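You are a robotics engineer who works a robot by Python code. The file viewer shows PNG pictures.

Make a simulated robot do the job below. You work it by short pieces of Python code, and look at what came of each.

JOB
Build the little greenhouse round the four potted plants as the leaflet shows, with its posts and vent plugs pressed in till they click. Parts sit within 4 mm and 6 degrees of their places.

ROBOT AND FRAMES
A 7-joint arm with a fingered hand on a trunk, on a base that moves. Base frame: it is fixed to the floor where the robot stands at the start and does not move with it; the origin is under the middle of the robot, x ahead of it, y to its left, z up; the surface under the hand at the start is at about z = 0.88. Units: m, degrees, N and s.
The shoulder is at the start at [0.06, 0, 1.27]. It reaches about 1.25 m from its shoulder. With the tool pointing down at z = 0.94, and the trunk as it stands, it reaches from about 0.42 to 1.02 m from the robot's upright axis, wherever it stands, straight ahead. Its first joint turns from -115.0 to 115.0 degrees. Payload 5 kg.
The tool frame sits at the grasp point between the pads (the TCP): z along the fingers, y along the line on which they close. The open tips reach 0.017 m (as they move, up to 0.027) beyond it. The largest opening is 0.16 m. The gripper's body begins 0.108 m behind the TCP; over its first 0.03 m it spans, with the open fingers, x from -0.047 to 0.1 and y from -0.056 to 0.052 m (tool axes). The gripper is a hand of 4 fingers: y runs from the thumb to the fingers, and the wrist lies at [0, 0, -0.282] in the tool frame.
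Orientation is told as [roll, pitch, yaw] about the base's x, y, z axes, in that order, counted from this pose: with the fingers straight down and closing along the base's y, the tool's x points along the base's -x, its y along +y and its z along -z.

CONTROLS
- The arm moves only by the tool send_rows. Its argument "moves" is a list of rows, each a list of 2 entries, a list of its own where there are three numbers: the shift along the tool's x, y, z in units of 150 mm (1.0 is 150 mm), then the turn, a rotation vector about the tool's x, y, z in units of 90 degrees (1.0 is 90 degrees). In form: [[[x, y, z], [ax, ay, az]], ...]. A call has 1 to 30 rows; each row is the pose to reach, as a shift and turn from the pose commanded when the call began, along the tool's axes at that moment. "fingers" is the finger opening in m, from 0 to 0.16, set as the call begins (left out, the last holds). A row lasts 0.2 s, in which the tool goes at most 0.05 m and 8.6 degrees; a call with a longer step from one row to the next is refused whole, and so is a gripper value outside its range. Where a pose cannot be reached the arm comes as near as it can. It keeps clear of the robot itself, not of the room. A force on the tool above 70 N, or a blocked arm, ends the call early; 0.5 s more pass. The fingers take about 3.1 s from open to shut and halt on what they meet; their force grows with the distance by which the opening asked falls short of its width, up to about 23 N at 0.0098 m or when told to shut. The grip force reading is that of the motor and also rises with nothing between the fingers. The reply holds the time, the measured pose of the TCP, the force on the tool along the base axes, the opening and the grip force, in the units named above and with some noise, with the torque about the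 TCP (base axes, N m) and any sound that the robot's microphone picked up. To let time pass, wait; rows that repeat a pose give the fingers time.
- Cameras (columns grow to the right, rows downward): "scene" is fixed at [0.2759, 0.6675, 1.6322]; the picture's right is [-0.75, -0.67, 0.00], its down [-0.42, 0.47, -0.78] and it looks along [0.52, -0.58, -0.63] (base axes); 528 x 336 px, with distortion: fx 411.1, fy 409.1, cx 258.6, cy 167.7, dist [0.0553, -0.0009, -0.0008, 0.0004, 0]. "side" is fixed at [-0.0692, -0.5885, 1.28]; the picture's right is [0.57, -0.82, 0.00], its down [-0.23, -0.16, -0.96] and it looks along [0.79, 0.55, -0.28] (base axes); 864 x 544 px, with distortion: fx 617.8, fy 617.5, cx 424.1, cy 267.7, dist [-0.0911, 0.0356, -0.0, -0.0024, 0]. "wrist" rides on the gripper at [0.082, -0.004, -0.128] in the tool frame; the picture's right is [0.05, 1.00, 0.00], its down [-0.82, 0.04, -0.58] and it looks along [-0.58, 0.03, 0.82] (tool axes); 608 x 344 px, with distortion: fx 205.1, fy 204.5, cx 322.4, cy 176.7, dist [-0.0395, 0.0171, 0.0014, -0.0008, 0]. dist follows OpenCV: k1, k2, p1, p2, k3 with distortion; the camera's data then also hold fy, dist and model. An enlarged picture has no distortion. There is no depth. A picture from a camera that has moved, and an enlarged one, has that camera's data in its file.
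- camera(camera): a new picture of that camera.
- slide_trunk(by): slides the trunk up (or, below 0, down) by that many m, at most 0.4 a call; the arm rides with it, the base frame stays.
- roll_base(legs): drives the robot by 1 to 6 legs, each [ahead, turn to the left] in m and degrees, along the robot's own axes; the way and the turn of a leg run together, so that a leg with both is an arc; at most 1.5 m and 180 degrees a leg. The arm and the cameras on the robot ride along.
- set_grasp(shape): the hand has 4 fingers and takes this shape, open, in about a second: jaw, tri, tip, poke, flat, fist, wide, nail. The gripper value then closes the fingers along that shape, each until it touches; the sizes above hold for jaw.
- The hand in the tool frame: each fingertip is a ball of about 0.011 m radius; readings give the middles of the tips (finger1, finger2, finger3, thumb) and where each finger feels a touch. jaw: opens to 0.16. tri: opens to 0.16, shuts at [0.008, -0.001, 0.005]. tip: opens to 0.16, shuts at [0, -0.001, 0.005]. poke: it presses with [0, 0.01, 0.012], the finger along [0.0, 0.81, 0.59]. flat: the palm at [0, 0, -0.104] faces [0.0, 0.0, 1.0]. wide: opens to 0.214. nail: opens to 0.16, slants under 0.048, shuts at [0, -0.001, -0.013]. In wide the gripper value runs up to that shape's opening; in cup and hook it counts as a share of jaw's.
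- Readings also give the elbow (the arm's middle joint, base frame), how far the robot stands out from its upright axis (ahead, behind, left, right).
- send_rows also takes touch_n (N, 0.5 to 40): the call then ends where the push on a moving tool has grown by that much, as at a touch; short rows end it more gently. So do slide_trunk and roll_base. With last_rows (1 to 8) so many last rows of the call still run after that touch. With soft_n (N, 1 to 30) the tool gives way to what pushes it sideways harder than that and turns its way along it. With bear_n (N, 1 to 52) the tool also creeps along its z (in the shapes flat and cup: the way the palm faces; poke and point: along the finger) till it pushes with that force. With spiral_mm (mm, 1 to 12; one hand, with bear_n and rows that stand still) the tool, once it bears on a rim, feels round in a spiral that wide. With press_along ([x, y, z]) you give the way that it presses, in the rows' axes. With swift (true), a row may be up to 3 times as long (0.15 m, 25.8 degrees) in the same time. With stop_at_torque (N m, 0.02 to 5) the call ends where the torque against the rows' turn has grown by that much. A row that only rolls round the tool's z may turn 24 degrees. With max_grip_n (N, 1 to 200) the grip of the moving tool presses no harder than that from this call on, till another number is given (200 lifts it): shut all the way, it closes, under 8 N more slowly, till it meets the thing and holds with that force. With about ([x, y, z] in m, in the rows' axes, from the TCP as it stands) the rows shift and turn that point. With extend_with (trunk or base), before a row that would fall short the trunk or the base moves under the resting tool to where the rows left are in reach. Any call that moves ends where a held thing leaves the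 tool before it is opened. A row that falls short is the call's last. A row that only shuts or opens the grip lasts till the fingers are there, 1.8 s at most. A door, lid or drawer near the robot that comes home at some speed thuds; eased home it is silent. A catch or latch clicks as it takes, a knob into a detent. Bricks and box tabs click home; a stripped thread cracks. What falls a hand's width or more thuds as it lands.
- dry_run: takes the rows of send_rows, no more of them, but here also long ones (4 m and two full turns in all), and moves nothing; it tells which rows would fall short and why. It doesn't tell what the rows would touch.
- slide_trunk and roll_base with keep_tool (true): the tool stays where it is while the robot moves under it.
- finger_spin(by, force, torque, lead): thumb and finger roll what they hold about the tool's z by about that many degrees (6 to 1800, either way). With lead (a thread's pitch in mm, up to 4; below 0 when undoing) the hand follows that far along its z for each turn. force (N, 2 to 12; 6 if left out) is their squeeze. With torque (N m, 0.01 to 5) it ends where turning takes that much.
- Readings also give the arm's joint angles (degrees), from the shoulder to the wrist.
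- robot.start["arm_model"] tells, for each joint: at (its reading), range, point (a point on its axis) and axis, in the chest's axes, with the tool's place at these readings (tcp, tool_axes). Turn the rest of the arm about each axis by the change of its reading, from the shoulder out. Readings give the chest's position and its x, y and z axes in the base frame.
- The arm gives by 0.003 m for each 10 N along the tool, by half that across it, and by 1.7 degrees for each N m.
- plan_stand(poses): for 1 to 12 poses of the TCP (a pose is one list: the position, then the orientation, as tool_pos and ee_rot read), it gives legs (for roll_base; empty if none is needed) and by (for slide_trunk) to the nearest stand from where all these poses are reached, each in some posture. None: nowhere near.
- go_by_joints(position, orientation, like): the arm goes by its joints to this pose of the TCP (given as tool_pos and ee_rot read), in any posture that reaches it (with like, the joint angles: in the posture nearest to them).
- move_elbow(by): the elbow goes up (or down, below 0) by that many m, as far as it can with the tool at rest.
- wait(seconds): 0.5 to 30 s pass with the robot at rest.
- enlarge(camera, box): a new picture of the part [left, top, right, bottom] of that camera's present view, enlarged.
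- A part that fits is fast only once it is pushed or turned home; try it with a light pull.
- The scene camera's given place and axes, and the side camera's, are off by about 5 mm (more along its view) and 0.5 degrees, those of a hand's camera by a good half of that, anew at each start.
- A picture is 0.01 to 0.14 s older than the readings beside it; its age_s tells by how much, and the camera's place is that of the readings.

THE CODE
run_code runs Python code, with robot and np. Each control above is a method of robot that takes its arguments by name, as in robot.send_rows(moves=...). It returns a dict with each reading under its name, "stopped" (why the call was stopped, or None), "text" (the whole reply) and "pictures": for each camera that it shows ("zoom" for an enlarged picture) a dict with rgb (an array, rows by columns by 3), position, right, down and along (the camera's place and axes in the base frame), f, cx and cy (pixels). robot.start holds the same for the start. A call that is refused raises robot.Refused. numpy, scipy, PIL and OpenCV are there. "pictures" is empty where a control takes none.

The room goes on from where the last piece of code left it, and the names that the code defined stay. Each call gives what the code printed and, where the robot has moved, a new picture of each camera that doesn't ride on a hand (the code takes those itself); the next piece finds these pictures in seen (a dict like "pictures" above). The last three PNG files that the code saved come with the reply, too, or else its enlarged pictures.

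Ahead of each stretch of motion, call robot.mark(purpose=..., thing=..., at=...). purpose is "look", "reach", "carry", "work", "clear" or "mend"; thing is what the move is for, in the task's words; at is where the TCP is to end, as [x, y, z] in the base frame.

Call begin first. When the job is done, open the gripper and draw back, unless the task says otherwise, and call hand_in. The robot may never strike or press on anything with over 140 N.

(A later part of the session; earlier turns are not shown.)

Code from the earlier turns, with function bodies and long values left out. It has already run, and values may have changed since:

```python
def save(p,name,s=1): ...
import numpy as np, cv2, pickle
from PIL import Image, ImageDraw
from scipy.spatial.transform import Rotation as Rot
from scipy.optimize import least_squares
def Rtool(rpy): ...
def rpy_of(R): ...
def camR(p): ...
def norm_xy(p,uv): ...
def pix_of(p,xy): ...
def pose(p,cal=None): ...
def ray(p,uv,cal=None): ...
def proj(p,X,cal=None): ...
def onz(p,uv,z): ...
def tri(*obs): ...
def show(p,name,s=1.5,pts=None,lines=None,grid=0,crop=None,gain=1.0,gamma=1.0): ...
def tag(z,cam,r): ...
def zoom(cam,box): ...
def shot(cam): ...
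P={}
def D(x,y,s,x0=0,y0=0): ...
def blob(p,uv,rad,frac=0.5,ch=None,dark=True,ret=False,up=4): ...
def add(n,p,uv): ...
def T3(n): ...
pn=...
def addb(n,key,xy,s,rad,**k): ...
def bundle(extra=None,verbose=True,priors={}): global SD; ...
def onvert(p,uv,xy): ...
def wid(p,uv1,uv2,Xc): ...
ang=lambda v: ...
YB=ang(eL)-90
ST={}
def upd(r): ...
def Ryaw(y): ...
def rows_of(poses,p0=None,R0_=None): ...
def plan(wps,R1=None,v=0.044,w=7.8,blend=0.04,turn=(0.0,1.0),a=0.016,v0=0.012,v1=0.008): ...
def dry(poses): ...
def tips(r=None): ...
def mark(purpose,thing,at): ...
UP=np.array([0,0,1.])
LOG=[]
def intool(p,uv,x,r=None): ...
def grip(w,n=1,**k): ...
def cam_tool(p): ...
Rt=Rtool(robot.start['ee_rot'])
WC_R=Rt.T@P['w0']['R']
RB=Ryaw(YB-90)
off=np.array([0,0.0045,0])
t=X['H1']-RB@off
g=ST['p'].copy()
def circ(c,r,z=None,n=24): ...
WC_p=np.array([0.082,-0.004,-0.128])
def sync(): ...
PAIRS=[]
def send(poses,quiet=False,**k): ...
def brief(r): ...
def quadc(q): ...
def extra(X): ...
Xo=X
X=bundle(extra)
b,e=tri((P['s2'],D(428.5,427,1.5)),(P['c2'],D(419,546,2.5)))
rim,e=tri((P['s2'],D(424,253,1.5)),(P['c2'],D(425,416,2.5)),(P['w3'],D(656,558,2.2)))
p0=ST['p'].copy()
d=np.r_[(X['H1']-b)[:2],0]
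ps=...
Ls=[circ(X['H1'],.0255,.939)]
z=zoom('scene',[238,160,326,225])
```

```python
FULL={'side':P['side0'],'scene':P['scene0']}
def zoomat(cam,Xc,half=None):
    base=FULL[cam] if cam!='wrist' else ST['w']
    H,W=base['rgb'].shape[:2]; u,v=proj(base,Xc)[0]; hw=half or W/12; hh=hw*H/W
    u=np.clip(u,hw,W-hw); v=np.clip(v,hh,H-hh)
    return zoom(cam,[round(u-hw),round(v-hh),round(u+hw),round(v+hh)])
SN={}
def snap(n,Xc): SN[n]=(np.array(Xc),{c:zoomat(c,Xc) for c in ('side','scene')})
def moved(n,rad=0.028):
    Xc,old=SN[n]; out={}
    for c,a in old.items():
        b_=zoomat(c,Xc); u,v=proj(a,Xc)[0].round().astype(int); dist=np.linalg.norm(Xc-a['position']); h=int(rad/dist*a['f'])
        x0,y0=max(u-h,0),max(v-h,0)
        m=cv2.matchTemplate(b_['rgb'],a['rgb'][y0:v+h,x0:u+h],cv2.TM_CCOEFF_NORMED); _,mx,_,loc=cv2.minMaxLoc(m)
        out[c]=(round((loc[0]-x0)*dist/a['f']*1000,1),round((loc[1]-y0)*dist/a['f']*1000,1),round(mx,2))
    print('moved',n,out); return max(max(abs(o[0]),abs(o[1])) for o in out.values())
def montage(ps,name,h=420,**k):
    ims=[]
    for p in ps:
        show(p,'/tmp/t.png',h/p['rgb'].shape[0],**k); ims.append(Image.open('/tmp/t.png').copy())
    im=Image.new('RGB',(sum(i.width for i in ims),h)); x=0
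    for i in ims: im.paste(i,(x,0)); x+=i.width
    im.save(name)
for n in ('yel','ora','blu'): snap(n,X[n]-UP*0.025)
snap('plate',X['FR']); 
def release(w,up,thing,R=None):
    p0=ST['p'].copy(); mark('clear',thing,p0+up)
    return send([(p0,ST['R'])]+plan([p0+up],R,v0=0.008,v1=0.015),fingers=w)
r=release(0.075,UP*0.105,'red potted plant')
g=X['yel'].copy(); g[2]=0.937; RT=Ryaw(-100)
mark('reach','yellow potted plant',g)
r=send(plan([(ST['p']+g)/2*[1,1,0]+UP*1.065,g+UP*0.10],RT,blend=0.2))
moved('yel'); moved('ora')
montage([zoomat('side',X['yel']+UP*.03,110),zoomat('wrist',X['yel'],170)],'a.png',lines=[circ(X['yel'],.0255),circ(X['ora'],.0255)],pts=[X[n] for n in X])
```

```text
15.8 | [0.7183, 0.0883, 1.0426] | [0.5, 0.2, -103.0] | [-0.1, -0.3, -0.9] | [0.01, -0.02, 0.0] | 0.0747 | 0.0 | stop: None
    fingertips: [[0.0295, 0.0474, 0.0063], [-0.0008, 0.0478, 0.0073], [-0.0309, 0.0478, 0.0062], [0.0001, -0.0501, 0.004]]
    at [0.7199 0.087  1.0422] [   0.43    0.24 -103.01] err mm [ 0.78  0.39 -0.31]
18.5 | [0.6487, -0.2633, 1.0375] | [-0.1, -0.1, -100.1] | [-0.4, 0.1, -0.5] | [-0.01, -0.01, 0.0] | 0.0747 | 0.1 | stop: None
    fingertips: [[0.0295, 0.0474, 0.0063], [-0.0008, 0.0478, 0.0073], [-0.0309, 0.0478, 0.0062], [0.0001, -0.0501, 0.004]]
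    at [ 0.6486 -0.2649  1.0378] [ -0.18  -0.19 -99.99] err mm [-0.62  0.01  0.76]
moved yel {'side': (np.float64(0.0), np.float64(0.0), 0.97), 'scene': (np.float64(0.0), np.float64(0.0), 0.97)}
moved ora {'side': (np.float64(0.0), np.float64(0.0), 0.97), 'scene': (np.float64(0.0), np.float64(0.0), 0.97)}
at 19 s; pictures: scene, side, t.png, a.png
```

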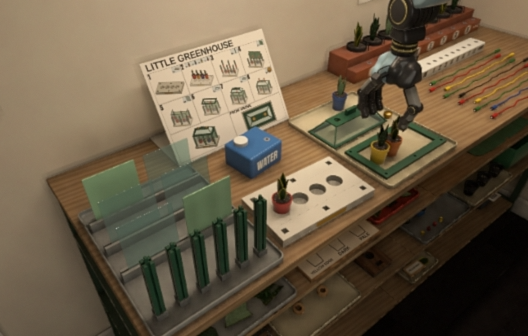

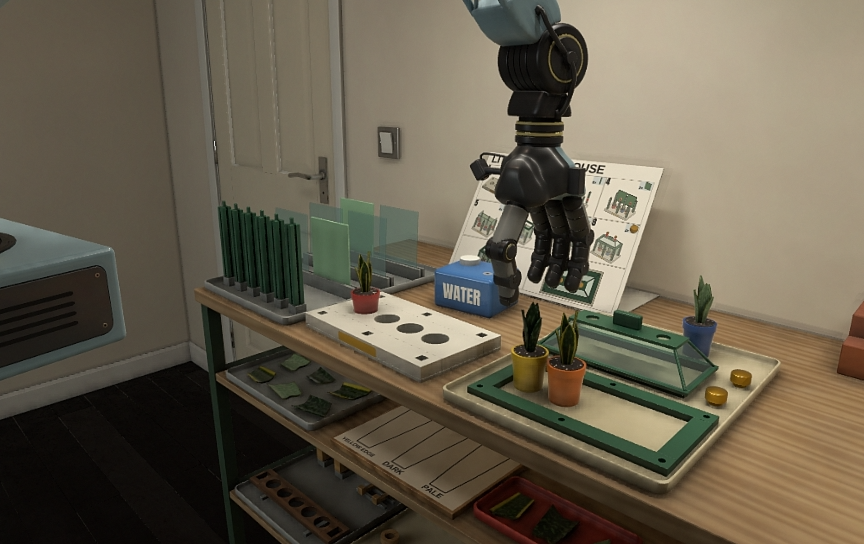

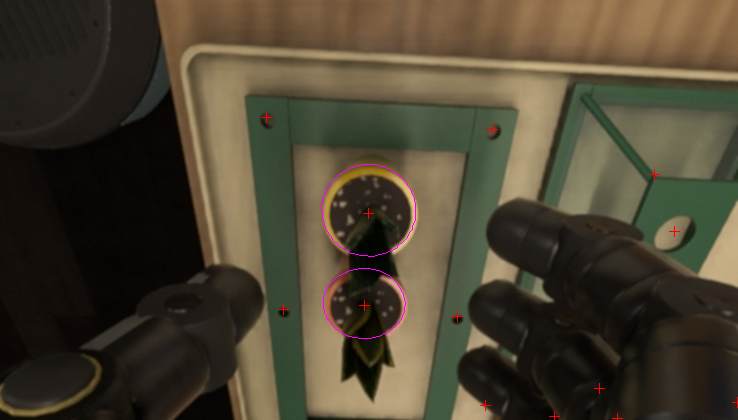

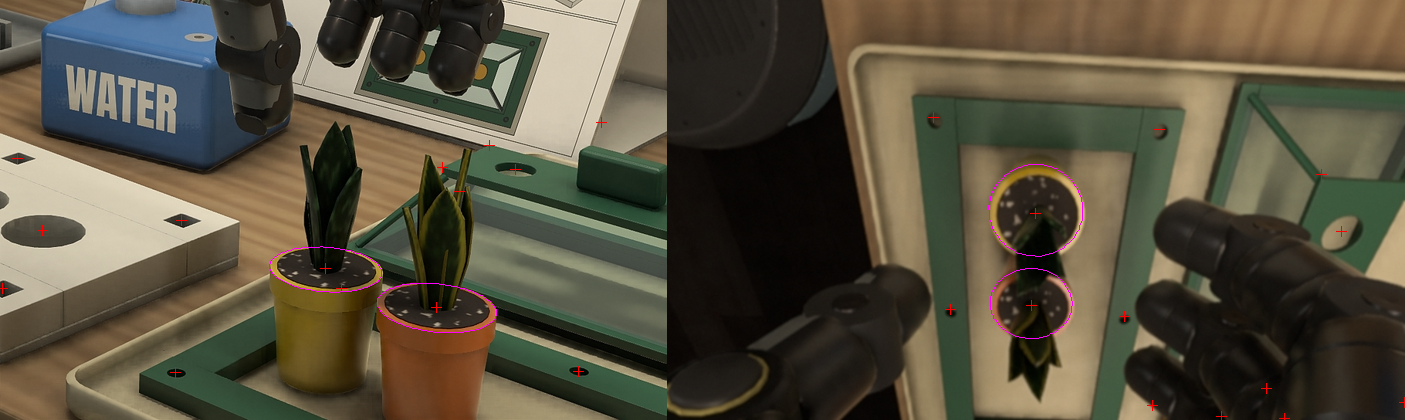

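```python
def montage(ps,name,h=420,**k):
    ims=[]
    for p in ps:
        show(p,'/tmp/t.bmp',h/p['rgb'].shape[0],**k); ims.append(Image.open('/tmp/t.bmp').copy())
    im=Image.new('RGB',(sum(i.width for i in ims),h)); x=0
    for i in ims: im.paste(i,(x,0)); x+=i.width
    im.save(name)
def grip(w,n=1,**k): return send([(ST['p'],ST['R'])]*n,fingers=w,**k)
P['w4']=zoomat('wrist',X['yel'],170)
for n in ['fFL','fBL','fFM','fBM']:
    uv=proj(P['w4'],X[n])[0]
    print(n,uv)
def pot_pick_carry(n,H,thing,Rg,via=[]):
    g=X[n].copy(); g[2]=0.937
    mark('reach',thing,g); send(plan([g],Rg,v=0.03),quiet=True)
    r=grip(0.044)
    t=X[H]-RB@[0,0.0015,0]; t[2]=0.937; g=ST['p'].copy()
    mark('carry',thing,t)
    ps=plan([g+UP*0.10]+via+[t+UP*0.09,t+UP*0.026],RB,blend=0.045,turn=(0.15,0.85))
    r=send(ps)
    Ls=[circ(X[H],.0205,.886+.026),circ(X[H],.0255,.939+.026)]
    c=X[H]+UP*.02
    global ZS,ZC; ZS,ZC=zoomat('side',c),zoomat('scene',c)
    montage([ZS,ZC],'a.png',lines=Ls)
pot_pick_carry('yel','H2','yellow potted plant',RT)
```

```text
fFL [219.7645  96.3643]
fBL [406.027  106.1908]
fFM [233.1636 254.9488]
fBM [376.4435 260.7433]
21.8 | [0.6485, -0.2637, 0.9369] | [-0.1, -0.1, -100.1] | [-0.9, 1.1, -0.3] | [0.0, 0.04, 0.01] | 0.0441 | 5.1 | stop: None
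    mean force: [-0.23, -0.02, 0.35]
    fingertips: [[0.0293, 0.0287, 0.0052], [-0.0001, 0.0362, 0.0068], [-0.0301, 0.0285, 0.0045], [0.0001, -0.0331, 0.0028]]
    touch: [-, [-0.0012, 0.0292, 0.0056], -, [-0.0017, -0.0223, 0.004]]
    at [ 0.6495 -0.2637  0.9375] [ -0.19  -0.2  -99.99] err mm [-0.12  0.07  0.32]
24.9 | [0.7043, 0.0291, 0.9656] | [0.5, 0.2, -102.9] | [0.7, -0.3, -0.5] | [0.01, -0.01, 0.0] | 0.0451 | 3.3 | stop: None
    fingertips: [[0.03, 0.0333, 0.0054], [-0.0003, 0.0356, 0.0062], [-0.0303, 0.0327, 0.0062], [0.0009, -0.0345, 0.0042]]
    touch: [-, [-0.0014, 0.0278, 0.006], -, [-0.0021, -0.0234, 0.004]]
    at [0.7042 0.0296 0.9642] [   0.37    0.3  -102.82] err mm [-1.45 -0.03  1.21]
at 25 s; pictures: scene, side, a.png
```

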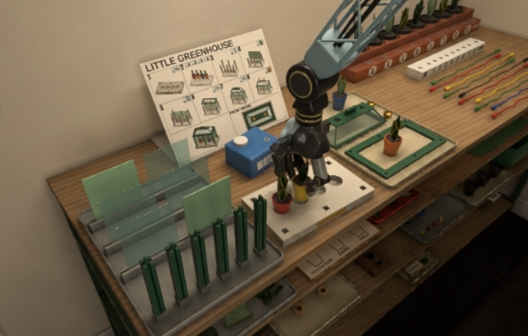

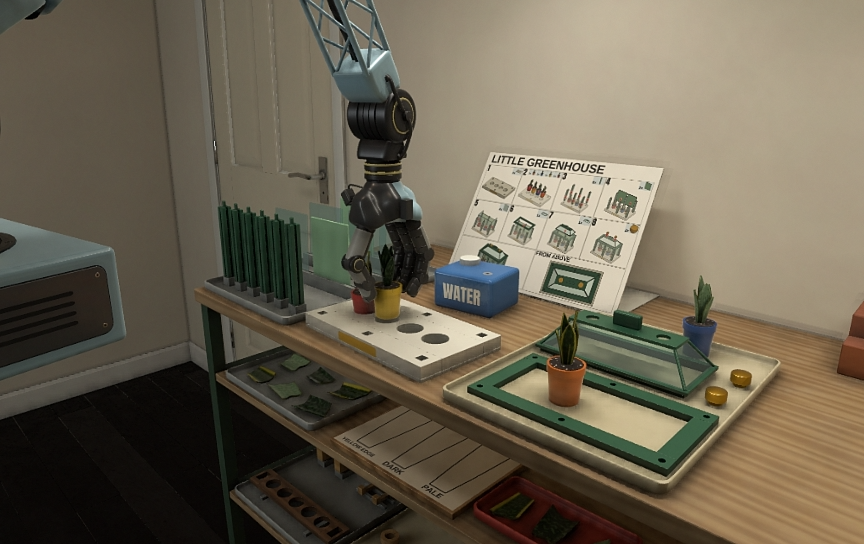

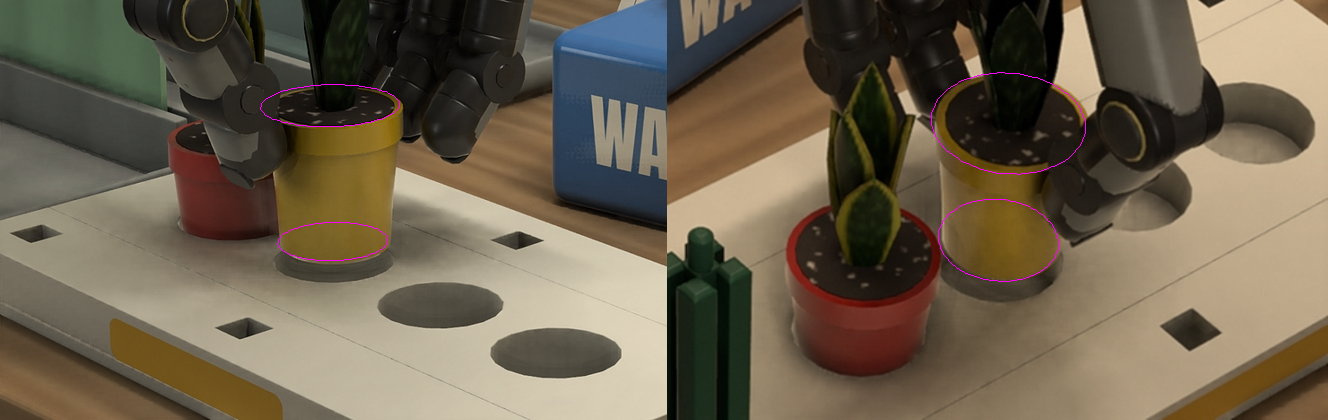

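```python
def pot_lower(thing,H,d=(0,0)):
    p0=ST['p'].copy(); d=np.r_[d,0]/1000; D_=(p0[2]-0.9365)*1000; R=ST['R']
    mark('carry',thing,p0+d-UP*D_/1000)
    ps=[(p0+d*f-UP*z/1000,R) for f,z in [(.7,2),(1,5),(1,9.5),(1,14),(1,18.5),(1,D_-5),(1,D_-2.5),(1,D_-1),(1,D_)]]
    r=send(ps,touch_n=2.5); return r
r=pot_lower('yellow potted plant','H2',(0.5,0.4))
ok=ST['p'][2]<0.9392
print(ok)
if ok:
    r=release(0.075,UP*0.105,'yellow potted plant')
    g=X['blu'].copy(); g[2]=0.937
    mark('reach','blue potted plant',g)
    r=send(plan([(ST['p']+g)/2*[1,1,0]+UP*1.075,g+UP*0.10],RT,blend=0.25),quiet=True)
    moved('blu')
    montage([zoomat('side',X['H2']+UP*.02),zoomat('wrist',X['blu'],150)],'a.png',lines=[circ(X['blu'],.0255),circ(X['H1'],.0255,.939),circ(X['H2'],.0255,.939)])
```

```text
27.0 | [0.7058, 0.0311, 0.9371] | [0.5, 0.5, -102.7] | [-0.3, 0.4, 0.3] | [-0.02, -0.02, 0.02] | 0.0453 | 3.3 | stop: None
    fingertips: [[0.03, 0.0333, 0.0054], [-0.0003, 0.0356, 0.0062], [-0.0303, 0.0327, 0.0062], [0.0009, -0.0345, 0.0042]]
    touch: [-, [-0.0013, 0.0271, 0.0062], -, [-0.0022, -0.0243, 0.0036]]
    at [0.7053 0.0317 0.9357] [   0.41    0.23 -102.81] err mm [ 0.58  1.73 -0.79]
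True
30.0 | [0.7047, 0.0307, 1.041] | [0.5, 0.5, -102.7] | [0.3, 0.8, -0.4] | [-0.02, -0.03, 0.0] | 0.0742 | 0.0 | stop: None
    fingertips: [[0.0304, 0.0476, 0.0056], [-0.0003, 0.0483, 0.0067], [-0.0299, 0.0487, 0.006], [-0.0005, -0.05, 0.004]]
    at [0.7047 0.0296 1.0405] [   0.43    0.3  -102.77] err mm [-0.67 -2.17 -0.2 ]
moved blu {'side': (np.float64(0.0), np.float64(0.0), 0.99), 'scene': (np.float64(0.0), np.float64(0.0), 0.99)}
at 33 s; pictures: scene, side, a.png
```

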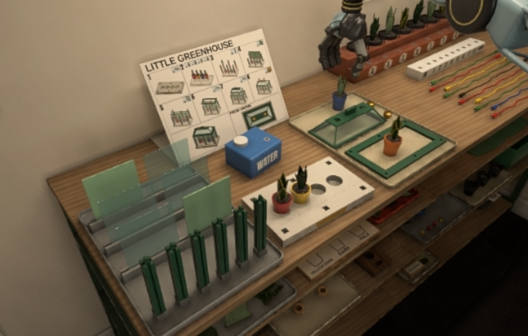

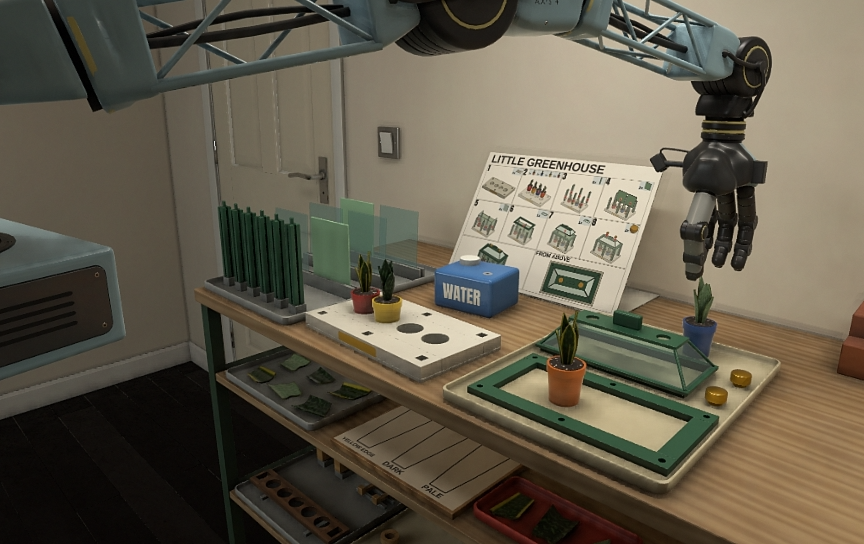

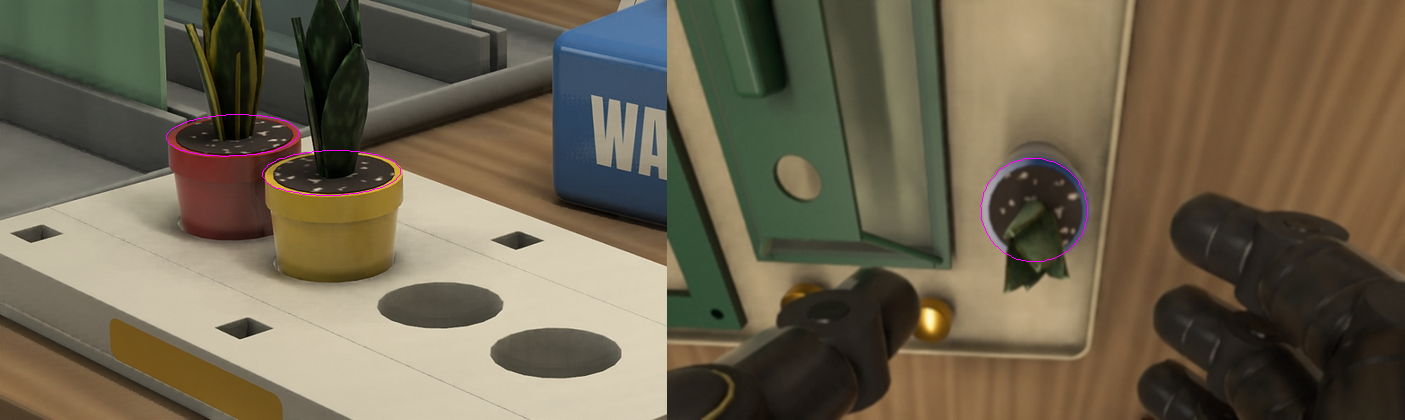

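```python
A=np.array([Rt.T@(pc-pt) for pt,Rt,pc,Rc in PAIRS]); print(A*1000,A.mean(0),A.std(0))
B=np.array([Rot.from_matrix((Rt@WC_R).T@Rc).as_rotvec(degrees=True) for pt,Rt,pc,Rc in PAIRS]); print(B.mean(0),B.std(0))
print(ST['r']['tool_pos'],ST['p'],g)
d=robot.dry_run(moves=[[[0,0,0],[0,0,0]]]); print(d.keys(),d['text'],tips())
for i in range(3): print(zoom('wrist',[100,50,300,200])['position'],shot('wrist')['position'])
```

```text
[[  80.7786   -3.8899 -127.1576]
 [  81.0128   -1.9894 -127.6402]
 [  80.5925   -3.8523 -128.1343]
 [  82.3778   -2.9519 -128.339 ]
 [  82.3776   -2.952  -128.439 ]
 [  82.2702   -3.9906 -126.7532]
 [  83.1317   -4.2634 -126.2214]
 [  81.3529   -3.5442 -127.2307]
 [  81.8631   -5.1548 -128.4537]] [ 0.0818 -0.0036 -0.1276] [0.0008 0.0009 0.0008]
[-0.0684 -0.0743 -0.0678] [0.1157 0.0551 0.0694]
[0.9011, -0.4377, 1.0365] [ 0.8996 -0.4374  1.0369] [ 0.8975 -0.4384  0.937 ]
dict_keys(['stopped', 'text', 'every row is in reach', 'fingertips at the last pose, as now bent (base frame)', 'pictures']) every row is in reach
fingertips at the last pose, as now bent (base frame): [[0.951, -0.417, 1.031], [0.946, -0.446, 1.03], [0.941, -0.476, 1.031], [0.85, -0.429, 1.034]] [[ 0.9532 -0.416   1.0305]
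 [ 0.9486 -0.4464  1.0295]
 [ 0.9438 -0.4756  1.0303]
 [ 0.8517 -0.4295  1.0329]]
[ 0.9112 -0.3559  1.1647] [ 0.9112 -0.3559  1.1647]
[ 0.9112 -0.3559  1.1647] [ 0.9112 -0.3559  1.1647]
[ 0.9112 -0.3559  1.1647] [ 0.9112 -0.3559  1.1647]
at 33 s; pictures: scene, side, 115_zoom.png, 117_zoom.png, 119_zoom.png
```

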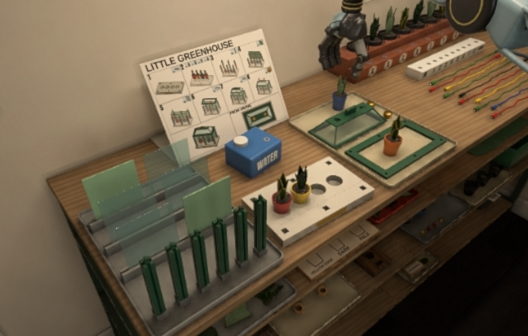

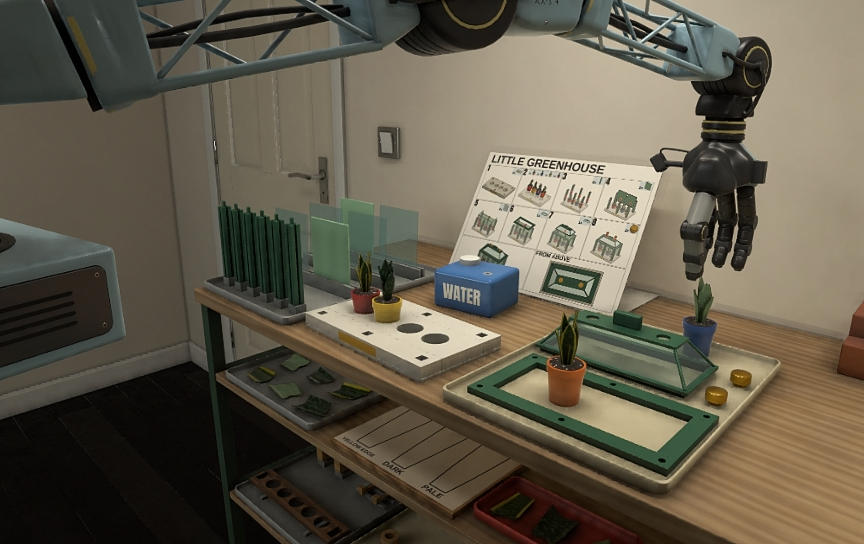

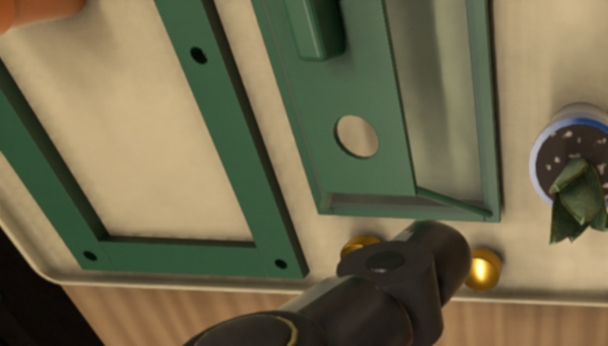

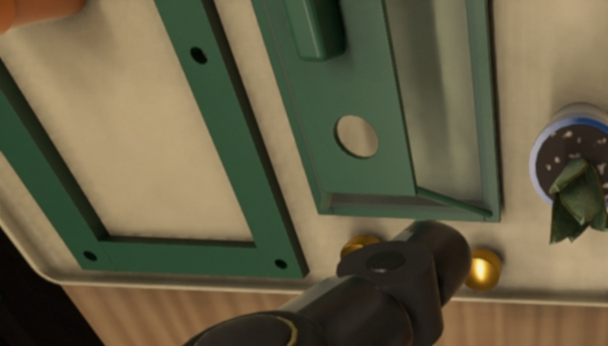

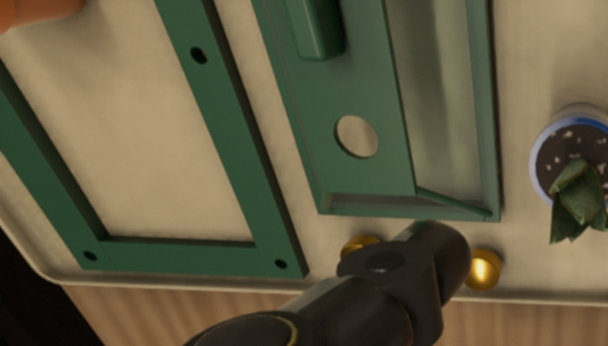

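```python
import time
rng=np.random.default_rng(0)
KEY='fingertips at the last pose, as now bent (base frame)'
def getcmd(n=8,verbose=False):
    data=[]
    for i in range(n):
        s=rng.uniform(-1,1,3)*[.25,.25,.15]; rv=np.zeros(3)
        if i%4==1: rv=np.array([0,0,180.])
        if i%4==2: rv=np.array([0,180.,0])
        if i%4==3: rv=np.array([180.,0,0])
        rv=rv*0.999
        d=robot.dry_run(moves=[[(s/.15).tolist(),(rv/90).tolist()]])
        data.append((s,Rot.from_rotvec(rv,degrees=True).as_matrix(),np.array(d[KEY])))
    p0,Rr=ST['p'],ST['R']
    def f(x):
        R=Rot.from_rotvec(x[3:6]).as_matrix()@Rr; T=x[6:].reshape(4,3)
        return np.concatenate([((p0+x[:3]+R@s+T@(R@Q).T)-F).ravel() for s,Q,F in data])
    s=least_squares(f,np.r_[np.zeros(6),np.array(ST['r']['fingertips']).ravel()],x_scale=1e-3)
    if verbose: print('fit rms mm',s.fun.std()*1000,s.x[6:].reshape(4,3))
    return p0+s.x[:3],Rot.from_rotvec(s.x[3:6]).as_matrix()@Rr
t0=time.time(); pc,Rc=getcmd(verbose=True); print(time.time()-t0,pc,rpy_of(Rc),ST['p'],rpy_of(ST['R']),ST['r']['ee_rot'])
pc,Rc=getcmd(); print(pc,rpy_of(Rc))
Image.new('RGB',(8,8)).save('a.png')
```

```text
fit rms mm 0.2484143014791024 [[ 0.03    0.0481  0.006 ]
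 [-0.0001  0.0479  0.0071]
 [-0.03    0.0479  0.0061]
 [-0.0002 -0.05    0.004 ]]
3.436702013015747 [ 0.8987 -0.4377  1.0374] [ -0.1747  -0.0159 -99.9419] [ 0.8996 -0.4374  1.0369] [  -0.4988   -0.1362 -100.0852] [-0.4, -0.2, -100.0]
[ 0.8988 -0.4379  1.0374] [ -0.2448  -0.02   -99.953 ]
at 33 s; pictures: scene, side, a.png
```

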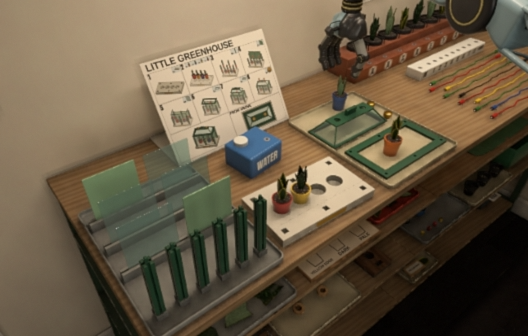

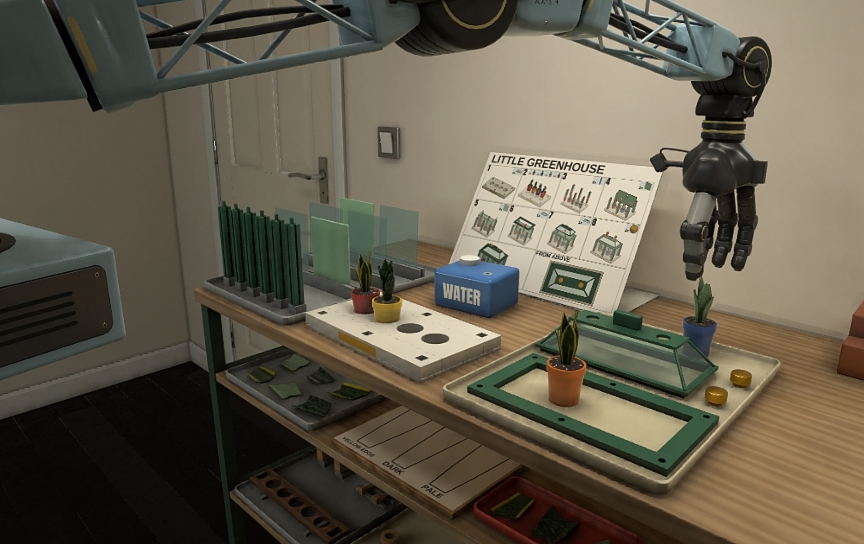

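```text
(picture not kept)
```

```python
ST['p'],ST['R']=getcmd(16)
ERR=[]
def after(r,target=None,quiet=False,refit=False):
    ST['r']=r; w=shot('wrist'); ST['w']=w; pw,Rw=cam_tool(w)
    pm=(pw+np.array(r['tool_pos']))/2; Rm=Rot.from_matrix([Rw,Rtool(r['ee_rot'])]).mean().as_matrix(); ST['m']=(pm,Rm)
    if target is not None and r['stopped'] is None and not refit and 'short' not in r['text']: ST['p'],ST['R']=np.array(target[0],float),target[1]
    else: ST['p'],ST['R']=pm,Rm; ST['p'],ST['R']=getcmd(12)
    e=np.r_[(pm-ST['p'])*1000,Rot.from_matrix(Rm@ST['R'].T).as_rotvec(degrees=True)]
    LOG.append(({k_:v for k_,v in r.items() if k_!='pictures'},ST['p'],ST['R'],e))
    if not quiet or r['stopped']: brief(r)
    print('    cmd',ST['p'],rpy_of(ST['R']).round(2),'err',e.round(2))
    return r
def send(poses,quiet=False,**k):
    assert len(poses)<=30,len(poses)
    r=robot.send_rows(moves=rows_of(poses),**k)
    return after(r,poses[-1],quiet,refit=any(x in k for x in ('bear_n','soft_n','extend_with')))
WC_R=WC_R@Rot.from_rotvec(B.mean(0),degrees=True).as_matrix(); WC_p=np.array([0.0819,-0.0038,-0.1278])
pot_pick_carry('blu','H3','blue potted plant',RT)
```

```text
cmd [ 0.8975 -0.4384  0.937 ] [   0.    0. -100.] err [ 0.59  0.05 -0.2  -0.03 -0.22 -0.06]
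36.5 | [0.8987, -0.4382, 0.9367] | [0.1, 0.0, -100.0] | [0.5, 0.4, 0.8] | [0.01, 0.01, 0.0] | 0.043 | 3.3 | stop: None
    mean force: [-0.41, 0.17, -0.11]
    fingertips: [[0.0296, 0.0291, 0.0061], [0.0, 0.0359, 0.0069], [-0.0297, 0.0277, 0.005], [0.0004, -0.0325, 0.0045]]
    touch: [-, [-0.0006, 0.0278, 0.0063], -, [0.0015, -0.023, 0.0038]]
    cmd [ 0.8975 -0.4384  0.937 ] [   0.    0. -100.] err [ 0.77  0.16 -0.46 -0.02 -0.16 -0.06]
40.5 | [0.6919, -0.0281, 0.9639] | [-0.2, -0.2, -102.7] | [0.5, -0.1, -0.2] | [0.0, 0.0, 0.02] | 0.0462 | 5.2 | stop: None
    fingertips: [[0.0301, 0.0314, 0.0059], [-0.0008, 0.0355, 0.0063], [-0.0303, 0.0319, 0.0063], [0.0003, -0.0352, 0.004]]
    touch: [-, [-0.0007, 0.026, 0.0052], -, [0.0014, -0.0239, 0.0033]]
    cmd [ 0.6926 -0.0289  0.963 ] [   0.      0.   -102.76] err [ 0.31  0.44  0.24 -0.16  0.18  0.09]
at 40 s; pictures: scene, side, a.png
```

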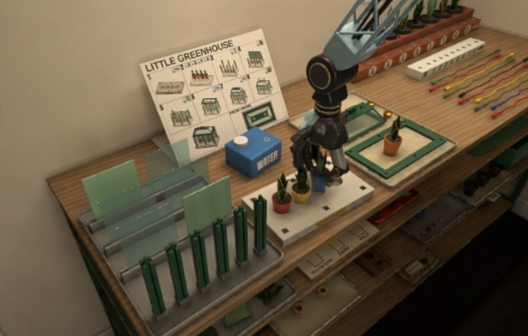

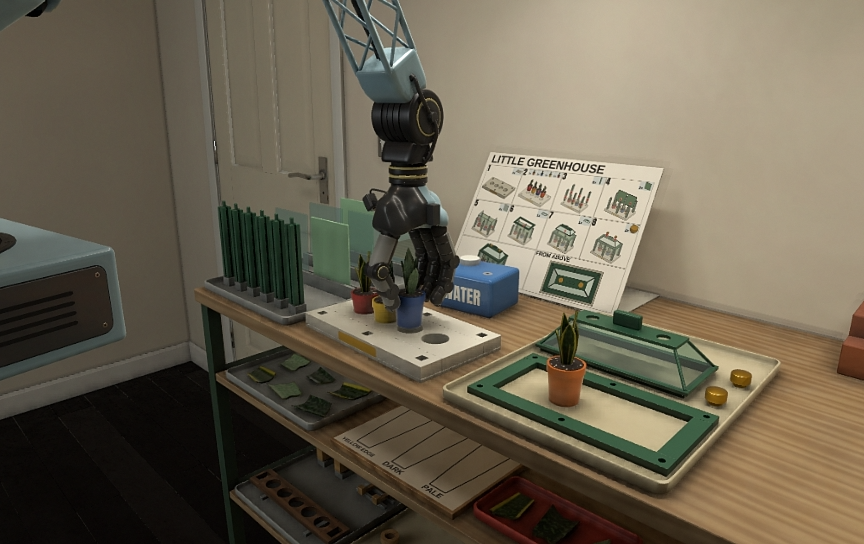

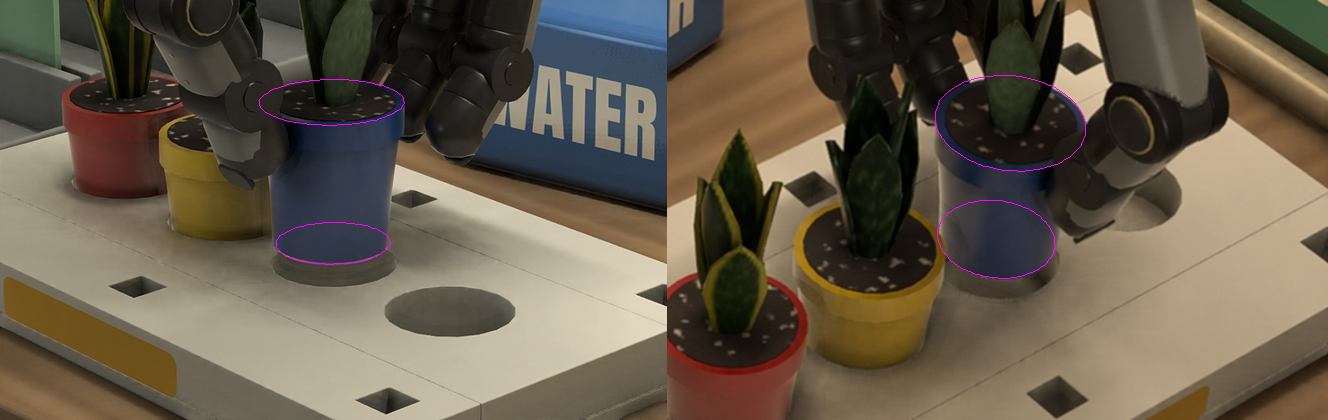

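```python
r=pot_lower('blue potted plant','H3',(0.2,0.3))
if ST['m'][0][2]<0.9392:
    r=release(0.075,UP*0.105,'blue potted plant')
    g=X['ora'].copy(); g[2]=0.937
    mark('reach','orange potted plant',g)
    r=send(plan([(ST['p']+g)/2*[1,1,0]+UP*1.065,g+UP*0.10],RT,blend=0.2),quiet=True)
    P['w5']=zoomat('wrist',X['ora'],170); P['w5']['cmd']=(ST['p'],ST['R'])
    o=moved('ora',0.02)
    if o<1.0: pot_pick_carry('ora','H4','orange potted plant',RT)
```

```text
42.8 | [0.6916, -0.029, 0.9371] | [-0.1, -0.2, -102.7] | [-0.2, 0.4, -0.5] | [0.03, 0.0, 0.02] | 0.0452 | 3.3 | stop: None
    fingertips: [[0.0298, 0.0309, 0.0062], [-0.0008, 0.0355, 0.0063], [-0.0298, 0.0307, 0.0064], [0.0003, -0.0352, 0.004]]
    touch: [-, [-0.0005, 0.0255, 0.0061], -, [0.0008, -0.0237, 0.0037]]
    cmd [ 0.6928 -0.0286  0.9365] [   0.      0.   -102.76] err [-0.57  0.14  0.82 -0.16  0.16  0.03]
45.7 | [0.6923, -0.028, 1.0434] | [-0.1, -0.2, -102.7] | [-0.1, 0.1, 0.2] | [-0.01, 0.06, 0.0] | 0.0745 | 0.0 | stop: None
    fingertips: [[0.0291, 0.0479, 0.0059], [0.0, 0.0482, 0.0046], [-0.0294, 0.0475, 0.0062], [0.0, -0.0495, 0.0036]]
    cmd [ 0.6928 -0.0286  1.0415] [   0.      0.   -102.76] err [-0.31  0.21  0.92 -0.19  0.14  0.05]
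    cmd [ 0.6388 -0.3227  1.037 ] [   0.    0. -100.] err [ 0.79 -0.9   0.15  0.17 -0.26 -0.18]
moved ora {'side': (np.float64(0.0), np.float64(0.0), 0.96), 'scene': (np.float64(0.0), np.float64(0.0), 0.51)}
    cmd [ 0.6388 -0.3227  0.937 ] [   0.    0. -100.] err [ 0.53  0.04 -0.81  0.08 -0.12 -0.17]
51.2 | [0.6387, -0.3228, 0.9367] | [0.2, 0.1, -100.2] | [-1.1, -0.6, 0.2] | [-0.03, -0.01, -0.03] | 0.0431 | 5.6 | stop: None
    mean force: [-0.43, 0.07, 0.35]
    fingertips: [[0.0305, 0.0289, 0.0056], [-0.0009, 0.0365, 0.0062], [-0.0302, 0.0285, 0.0054], [-0.0003, -0.033, 0.0041]]
    touch: [-, [0.0014, 0.029, 0.0064], -, [0.0008, -0.0218, 0.0041]]
    cmd [ 0.6388 -0.3227  0.937 ] [   0.    0. -100.] err [ 0.29 -0.52 -0.8   0.02 -0.22 -0.2 ]
53.9 | [0.6784, -0.0866, 0.9644] | [0.0, 0.0, -102.7] | [-0.8, 0.1, -1.4] | [0.02, 0.02, 0.04] | 0.0447 | 3.4 | stop: None
    fingertips: [[0.0302, 0.0317, 0.0065], [-0.0005, 0.0362, 0.0058], [-0.0306, 0.0316, 0.0055], [-0.0001, -0.0352, 0.004]]
    touch: [-, [0.0016, 0.0269, 0.0057], -, [0.0015, -0.0241, 0.0039]]
    cmd [ 0.6794 -0.0874  0.963 ] [   0.      0.   -102.76] err [ 0.03  1.63  0.72  0.04 -0.08  0.06]
at 54 s; pictures: scene, side, a.png
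```

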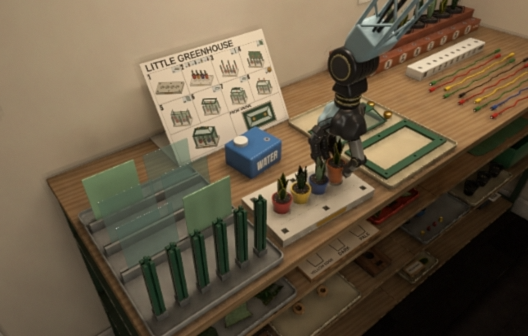

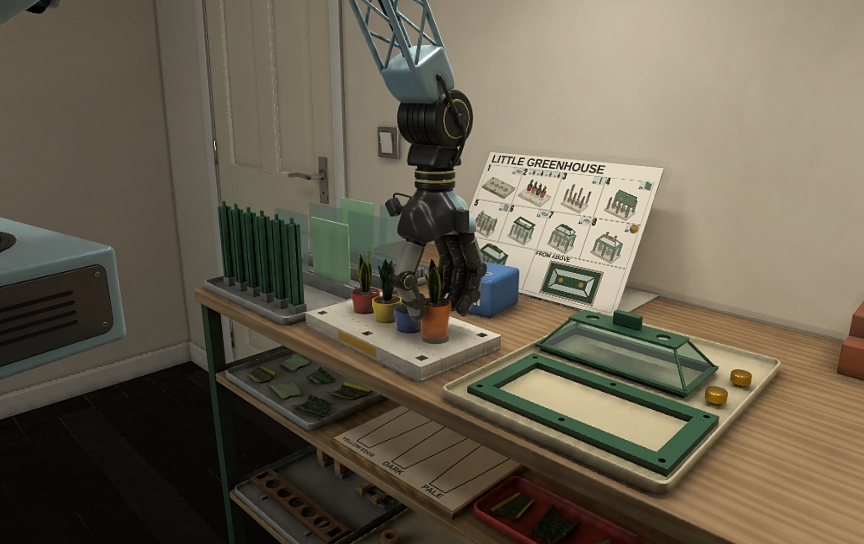

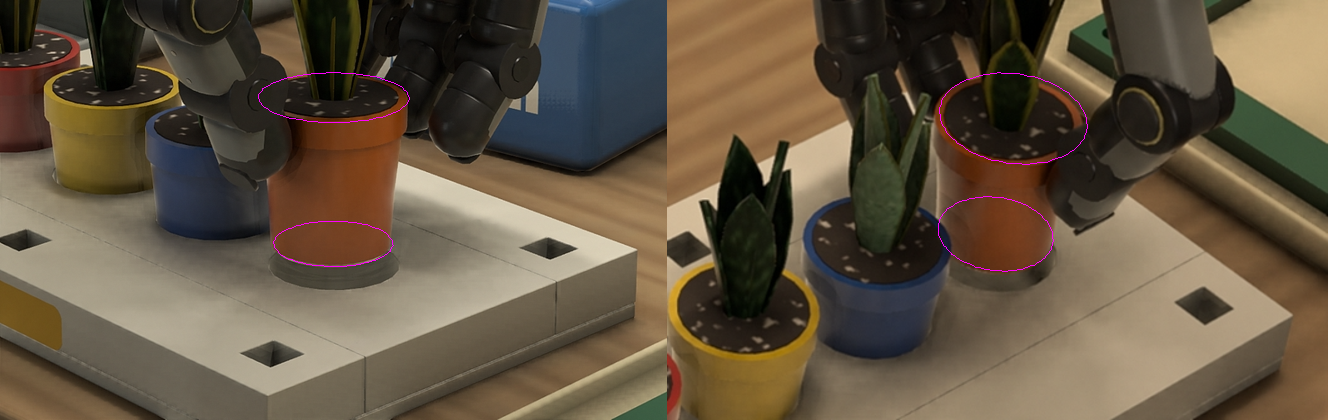

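```python
r=pot_lower('orange potted plant','H4',(0.4,-0.8))
for i in range(1,7): snap(f'P{i}',X[f'P{i}']-UP*0.012)
if ST['m'][0][2]<0.9392:
    mark('clear','orange potted plant',ST['p'])
    r=after(robot.set_grasp(shape='tip'),(ST['p'],ST['R']))
    montage([zoomat('side',X['H3']+UP*.05,130),zoomat('scene',X['H3']+UP*.05,80)],'a.png',lines=[circ(X[h],.0255,.9385) for h in ('H1','H2','H3','H4')])
```

```text
56.6 | [0.6792, -0.0884, 0.9385] | [0.0, 0.1, -102.7] | [0.0, -0.4, 0.4] | [-0.02, 0.02, 0.0] | 0.0448 | 1.0 | stop: stopped in row 9: the force on the tool changed by as much as was asked; the commanded pose now lies on the row's line, as far along as the tool got
    fingertips: [[0.0294, 0.0335, 0.0055], [0.0002, 0.0357, 0.007], [-0.0299, 0.0323, 0.0065], [0.0003, -0.0353, 0.005]]
    touch: [-, [0.0026, 0.027, 0.0068], -, [0.0011, -0.024, 0.0061]]
    stopped in row 9: the force on the tool changed by as much as was asked; the commanded pose now lies on the row's line, as far along as the tool got
    cmd [ 0.6796 -0.0882  0.9373] [  -0.06    0.02 -102.77] err [-0.48  0.19  0.2   0.04 -0.1   0.04]
57.5 | [0.6794, -0.0883, 0.938] | [0.0, 0.1, -102.7] | [-0.7, -0.5, -0.5] | [-0.01, -0.01, -0.02] | 0.1588 | 0.1 | stop: None
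    fingertips: [[0.03, 0.1212, -0.012], [0.0006, 0.0877, 0.007], [-0.0306, 0.1183, -0.0098], [-0.0001, -0.0898, 0.0051]]
    cmd [ 0.6796 -0.0882  0.9373] [  -0.06    0.02 -102.77] err [-0.21  0.34 -0.26  0.04 -0.1   0.04]
at 58 s; pictures: scene, side, a.png
```

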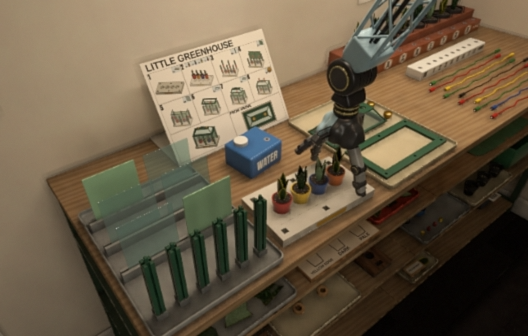

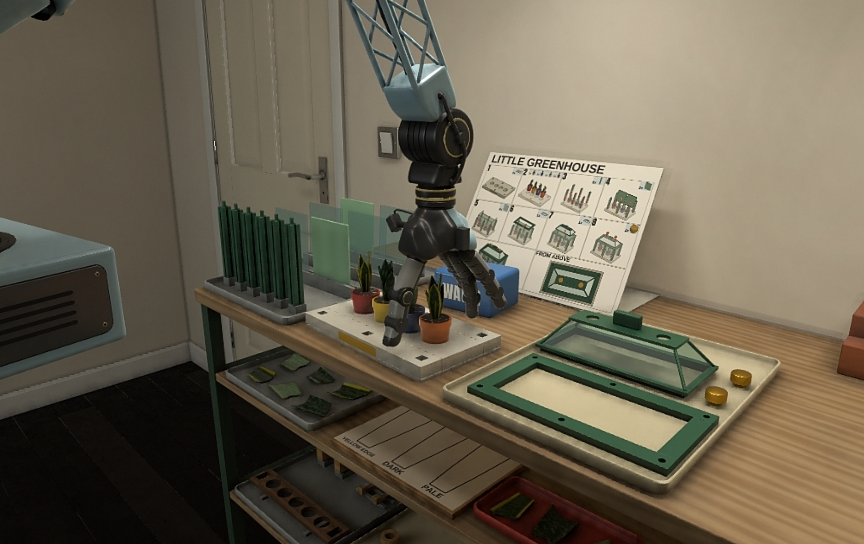

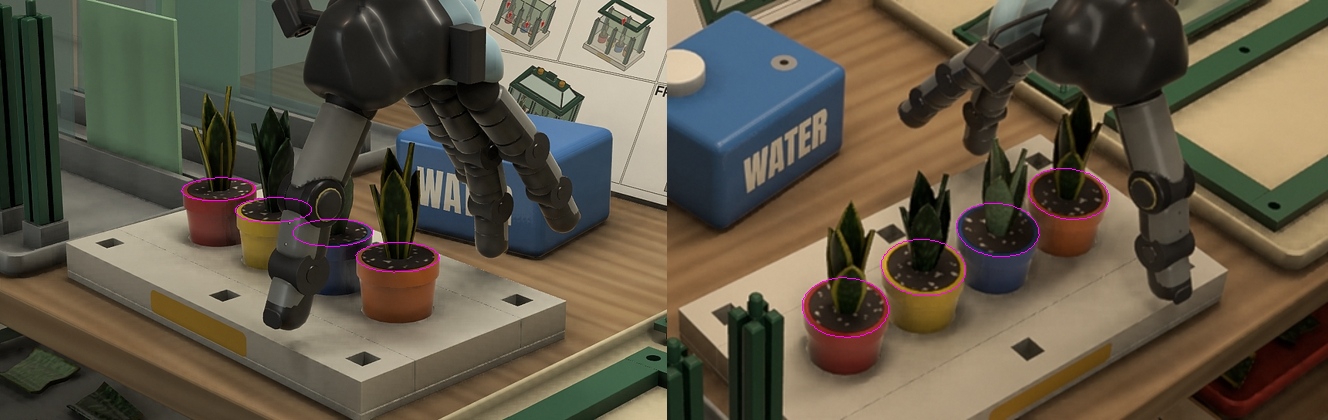

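```python
RP=Ryaw(-100.1)
g=X['P1'].copy(); g[2]=1.045
mark('reach','post 1',g)
p0=ST['p'].copy()
ps=plan([p0+UP*0.16,g+UP*0.085,g+UP*0.045],RP,blend=[0.08,0.04]); print(len(ps))
r=send(ps,fingers=0.044)
moved('P1',0.015); moved('P6',0.015)
P['w6']=zoomat('wrist',X['P1']-UP*.03,200); P['w6']['cmd']=(ST['p'],ST['R']); show(P['w6'],'a.png',2.2,pts=[X[n] for n in X],gamma=0.8)
```

```text
13
60.6 | [0.6774, 0.2165, 1.0885] | [0.1, 0.0, -100.2] | [0.3, 0.2, -0.2] | [-0.02, 0.0, 0.01] | 0.045 | 0.1 | stop: None
    fingertips: [[0.0298, 0.1257, -0.015], [0.0005, 0.0334, 0.0062], [-0.0297, 0.1214, -0.0133], [0.0002, -0.0348, 0.0037]]
    cmd [0.6767 0.2169 1.09  ] [   0.     0.  -100.1] err [ 0.57 -0.67 -1.91 -0.07 -0.06 -0.11]
moved P1 {'side': (np.float64(0.0), np.float64(0.0), 0.98), 'scene': (np.float64(0.0), np.float64(0.0), 0.83)}
moved P6 {'side': (np.float64(0.0), np.float64(0.0), 1.0), 'scene': (np.float64(0.0), np.float64(0.0), 1.0)}
at 61 s; pictures: scene, side, a.png
```

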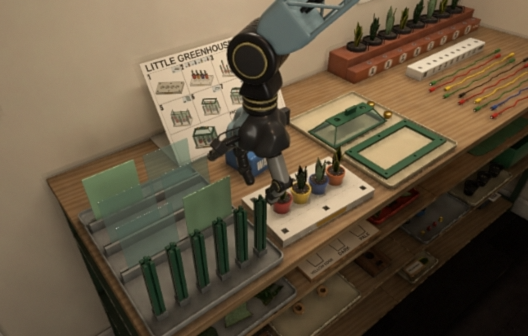

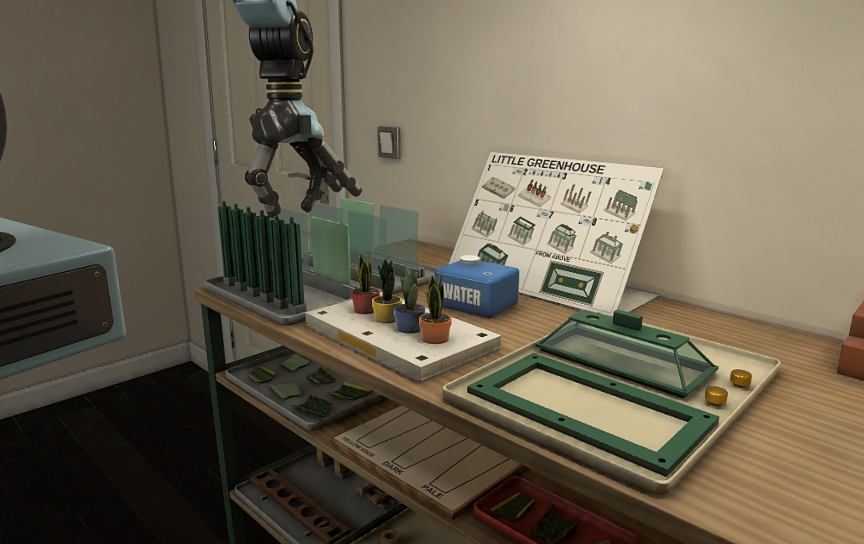

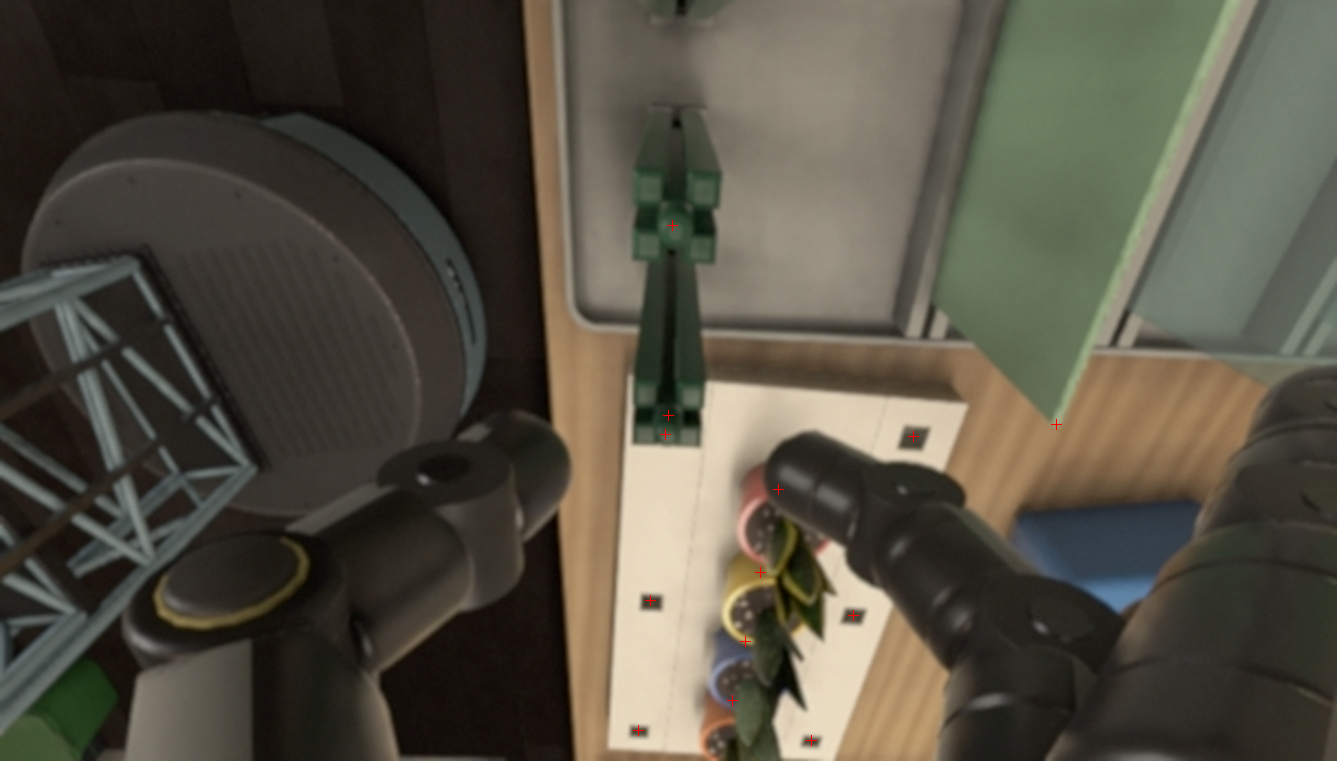

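```python
g=X['P1'].copy(); g[2]=1.046
mark('reach','post 1',g)
send(plan([g],RP,v=0.02),quiet=True)
r=grip(0.008)
P['w7']=zoomat('wrist',g+UP*0.0,100)
t=X['FR'].copy(); t[2]=1.046
mark('carry','post 1',t)
ps=plan([g+UP*0.07,t+UP*0.06,t+UP*0.028],RB,blend=[0.04,0.03],turn=(0.2,0.8),v0=0.006,a=0.008); print(len(ps))
r=send(ps)
c=X['FR']+UP*0.015
P['p1s']=zoomat('side',c); P['p1c']=zoomat('scene',c); P['p1w']=zoomat('wrist',c)
montage([P['p1s'],P['p1c']],'a.png',h=480,gamma=0.8)
montage([P['w7'],P['p1w']],'b.png',h=400,gamma=0.8)
montage([zoomat('side',c+UP*.08,130),zoomat('scene',c+UP*.08,80)],'c.png',gamma=0.8)
```

```text
cmd [0.6767 0.2169 1.046 ] [   0.     0.  -100.1] err [ 0.48  0.5  -0.2   0.07 -0.12 -0.14]
63.3 | [0.6765, 0.217, 1.0458] | [0.2, 0.1, -100.2] | [-0.6, -0.3, -1.0] | [-0.01, -0.04, 0.01] | 0.0171 | 19.3 | stop: None
    mean force: [-0.08, -0.08, 0.0]
    fingertips: [[0.0295, 0.1077, -0.0027], [0.0002, 0.0126, 0.0042], [-0.0294, 0.1097, -0.0024], [0.001, -0.018, 0.0017]]
    touch: [-, [0.0006, 0.0062, 0.0044], -, [0.0005, -0.0097, 0.0009]]
    cmd [0.6767 0.2169 1.046 ] [   0.     0.  -100.1] err [ 0.4   0.1  -0.61  0.06 -0.2  -0.14]
15
66.7 | [0.6085, -0.1124, 1.0752] | [0.0, 0.0, -103.0] | [-0.1, -0.7, -1.1] | [-0.02, 0.03, 0.0] | 0.0155 | 17.1 | stop: None
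    fingertips: [[0.0301, 0.094, 0.0034], [0.0002, 0.0126, 0.0042], [-0.03, 0.0945, 0.0038], [0.0001, -0.0176, 0.0034]]
    touch: [-, [-0.0008, 0.0068, 0.003], -, [0.0001, -0.0091, 0.0011]]
    cmd [ 0.6088 -0.1125  1.074 ] [   0.      0.   -102.76] err [ 0.32  0.09  0.62  0.02 -0.01 -0.22]
at 67 s; pictures: scene, side, a.png, b.png, c.png
```

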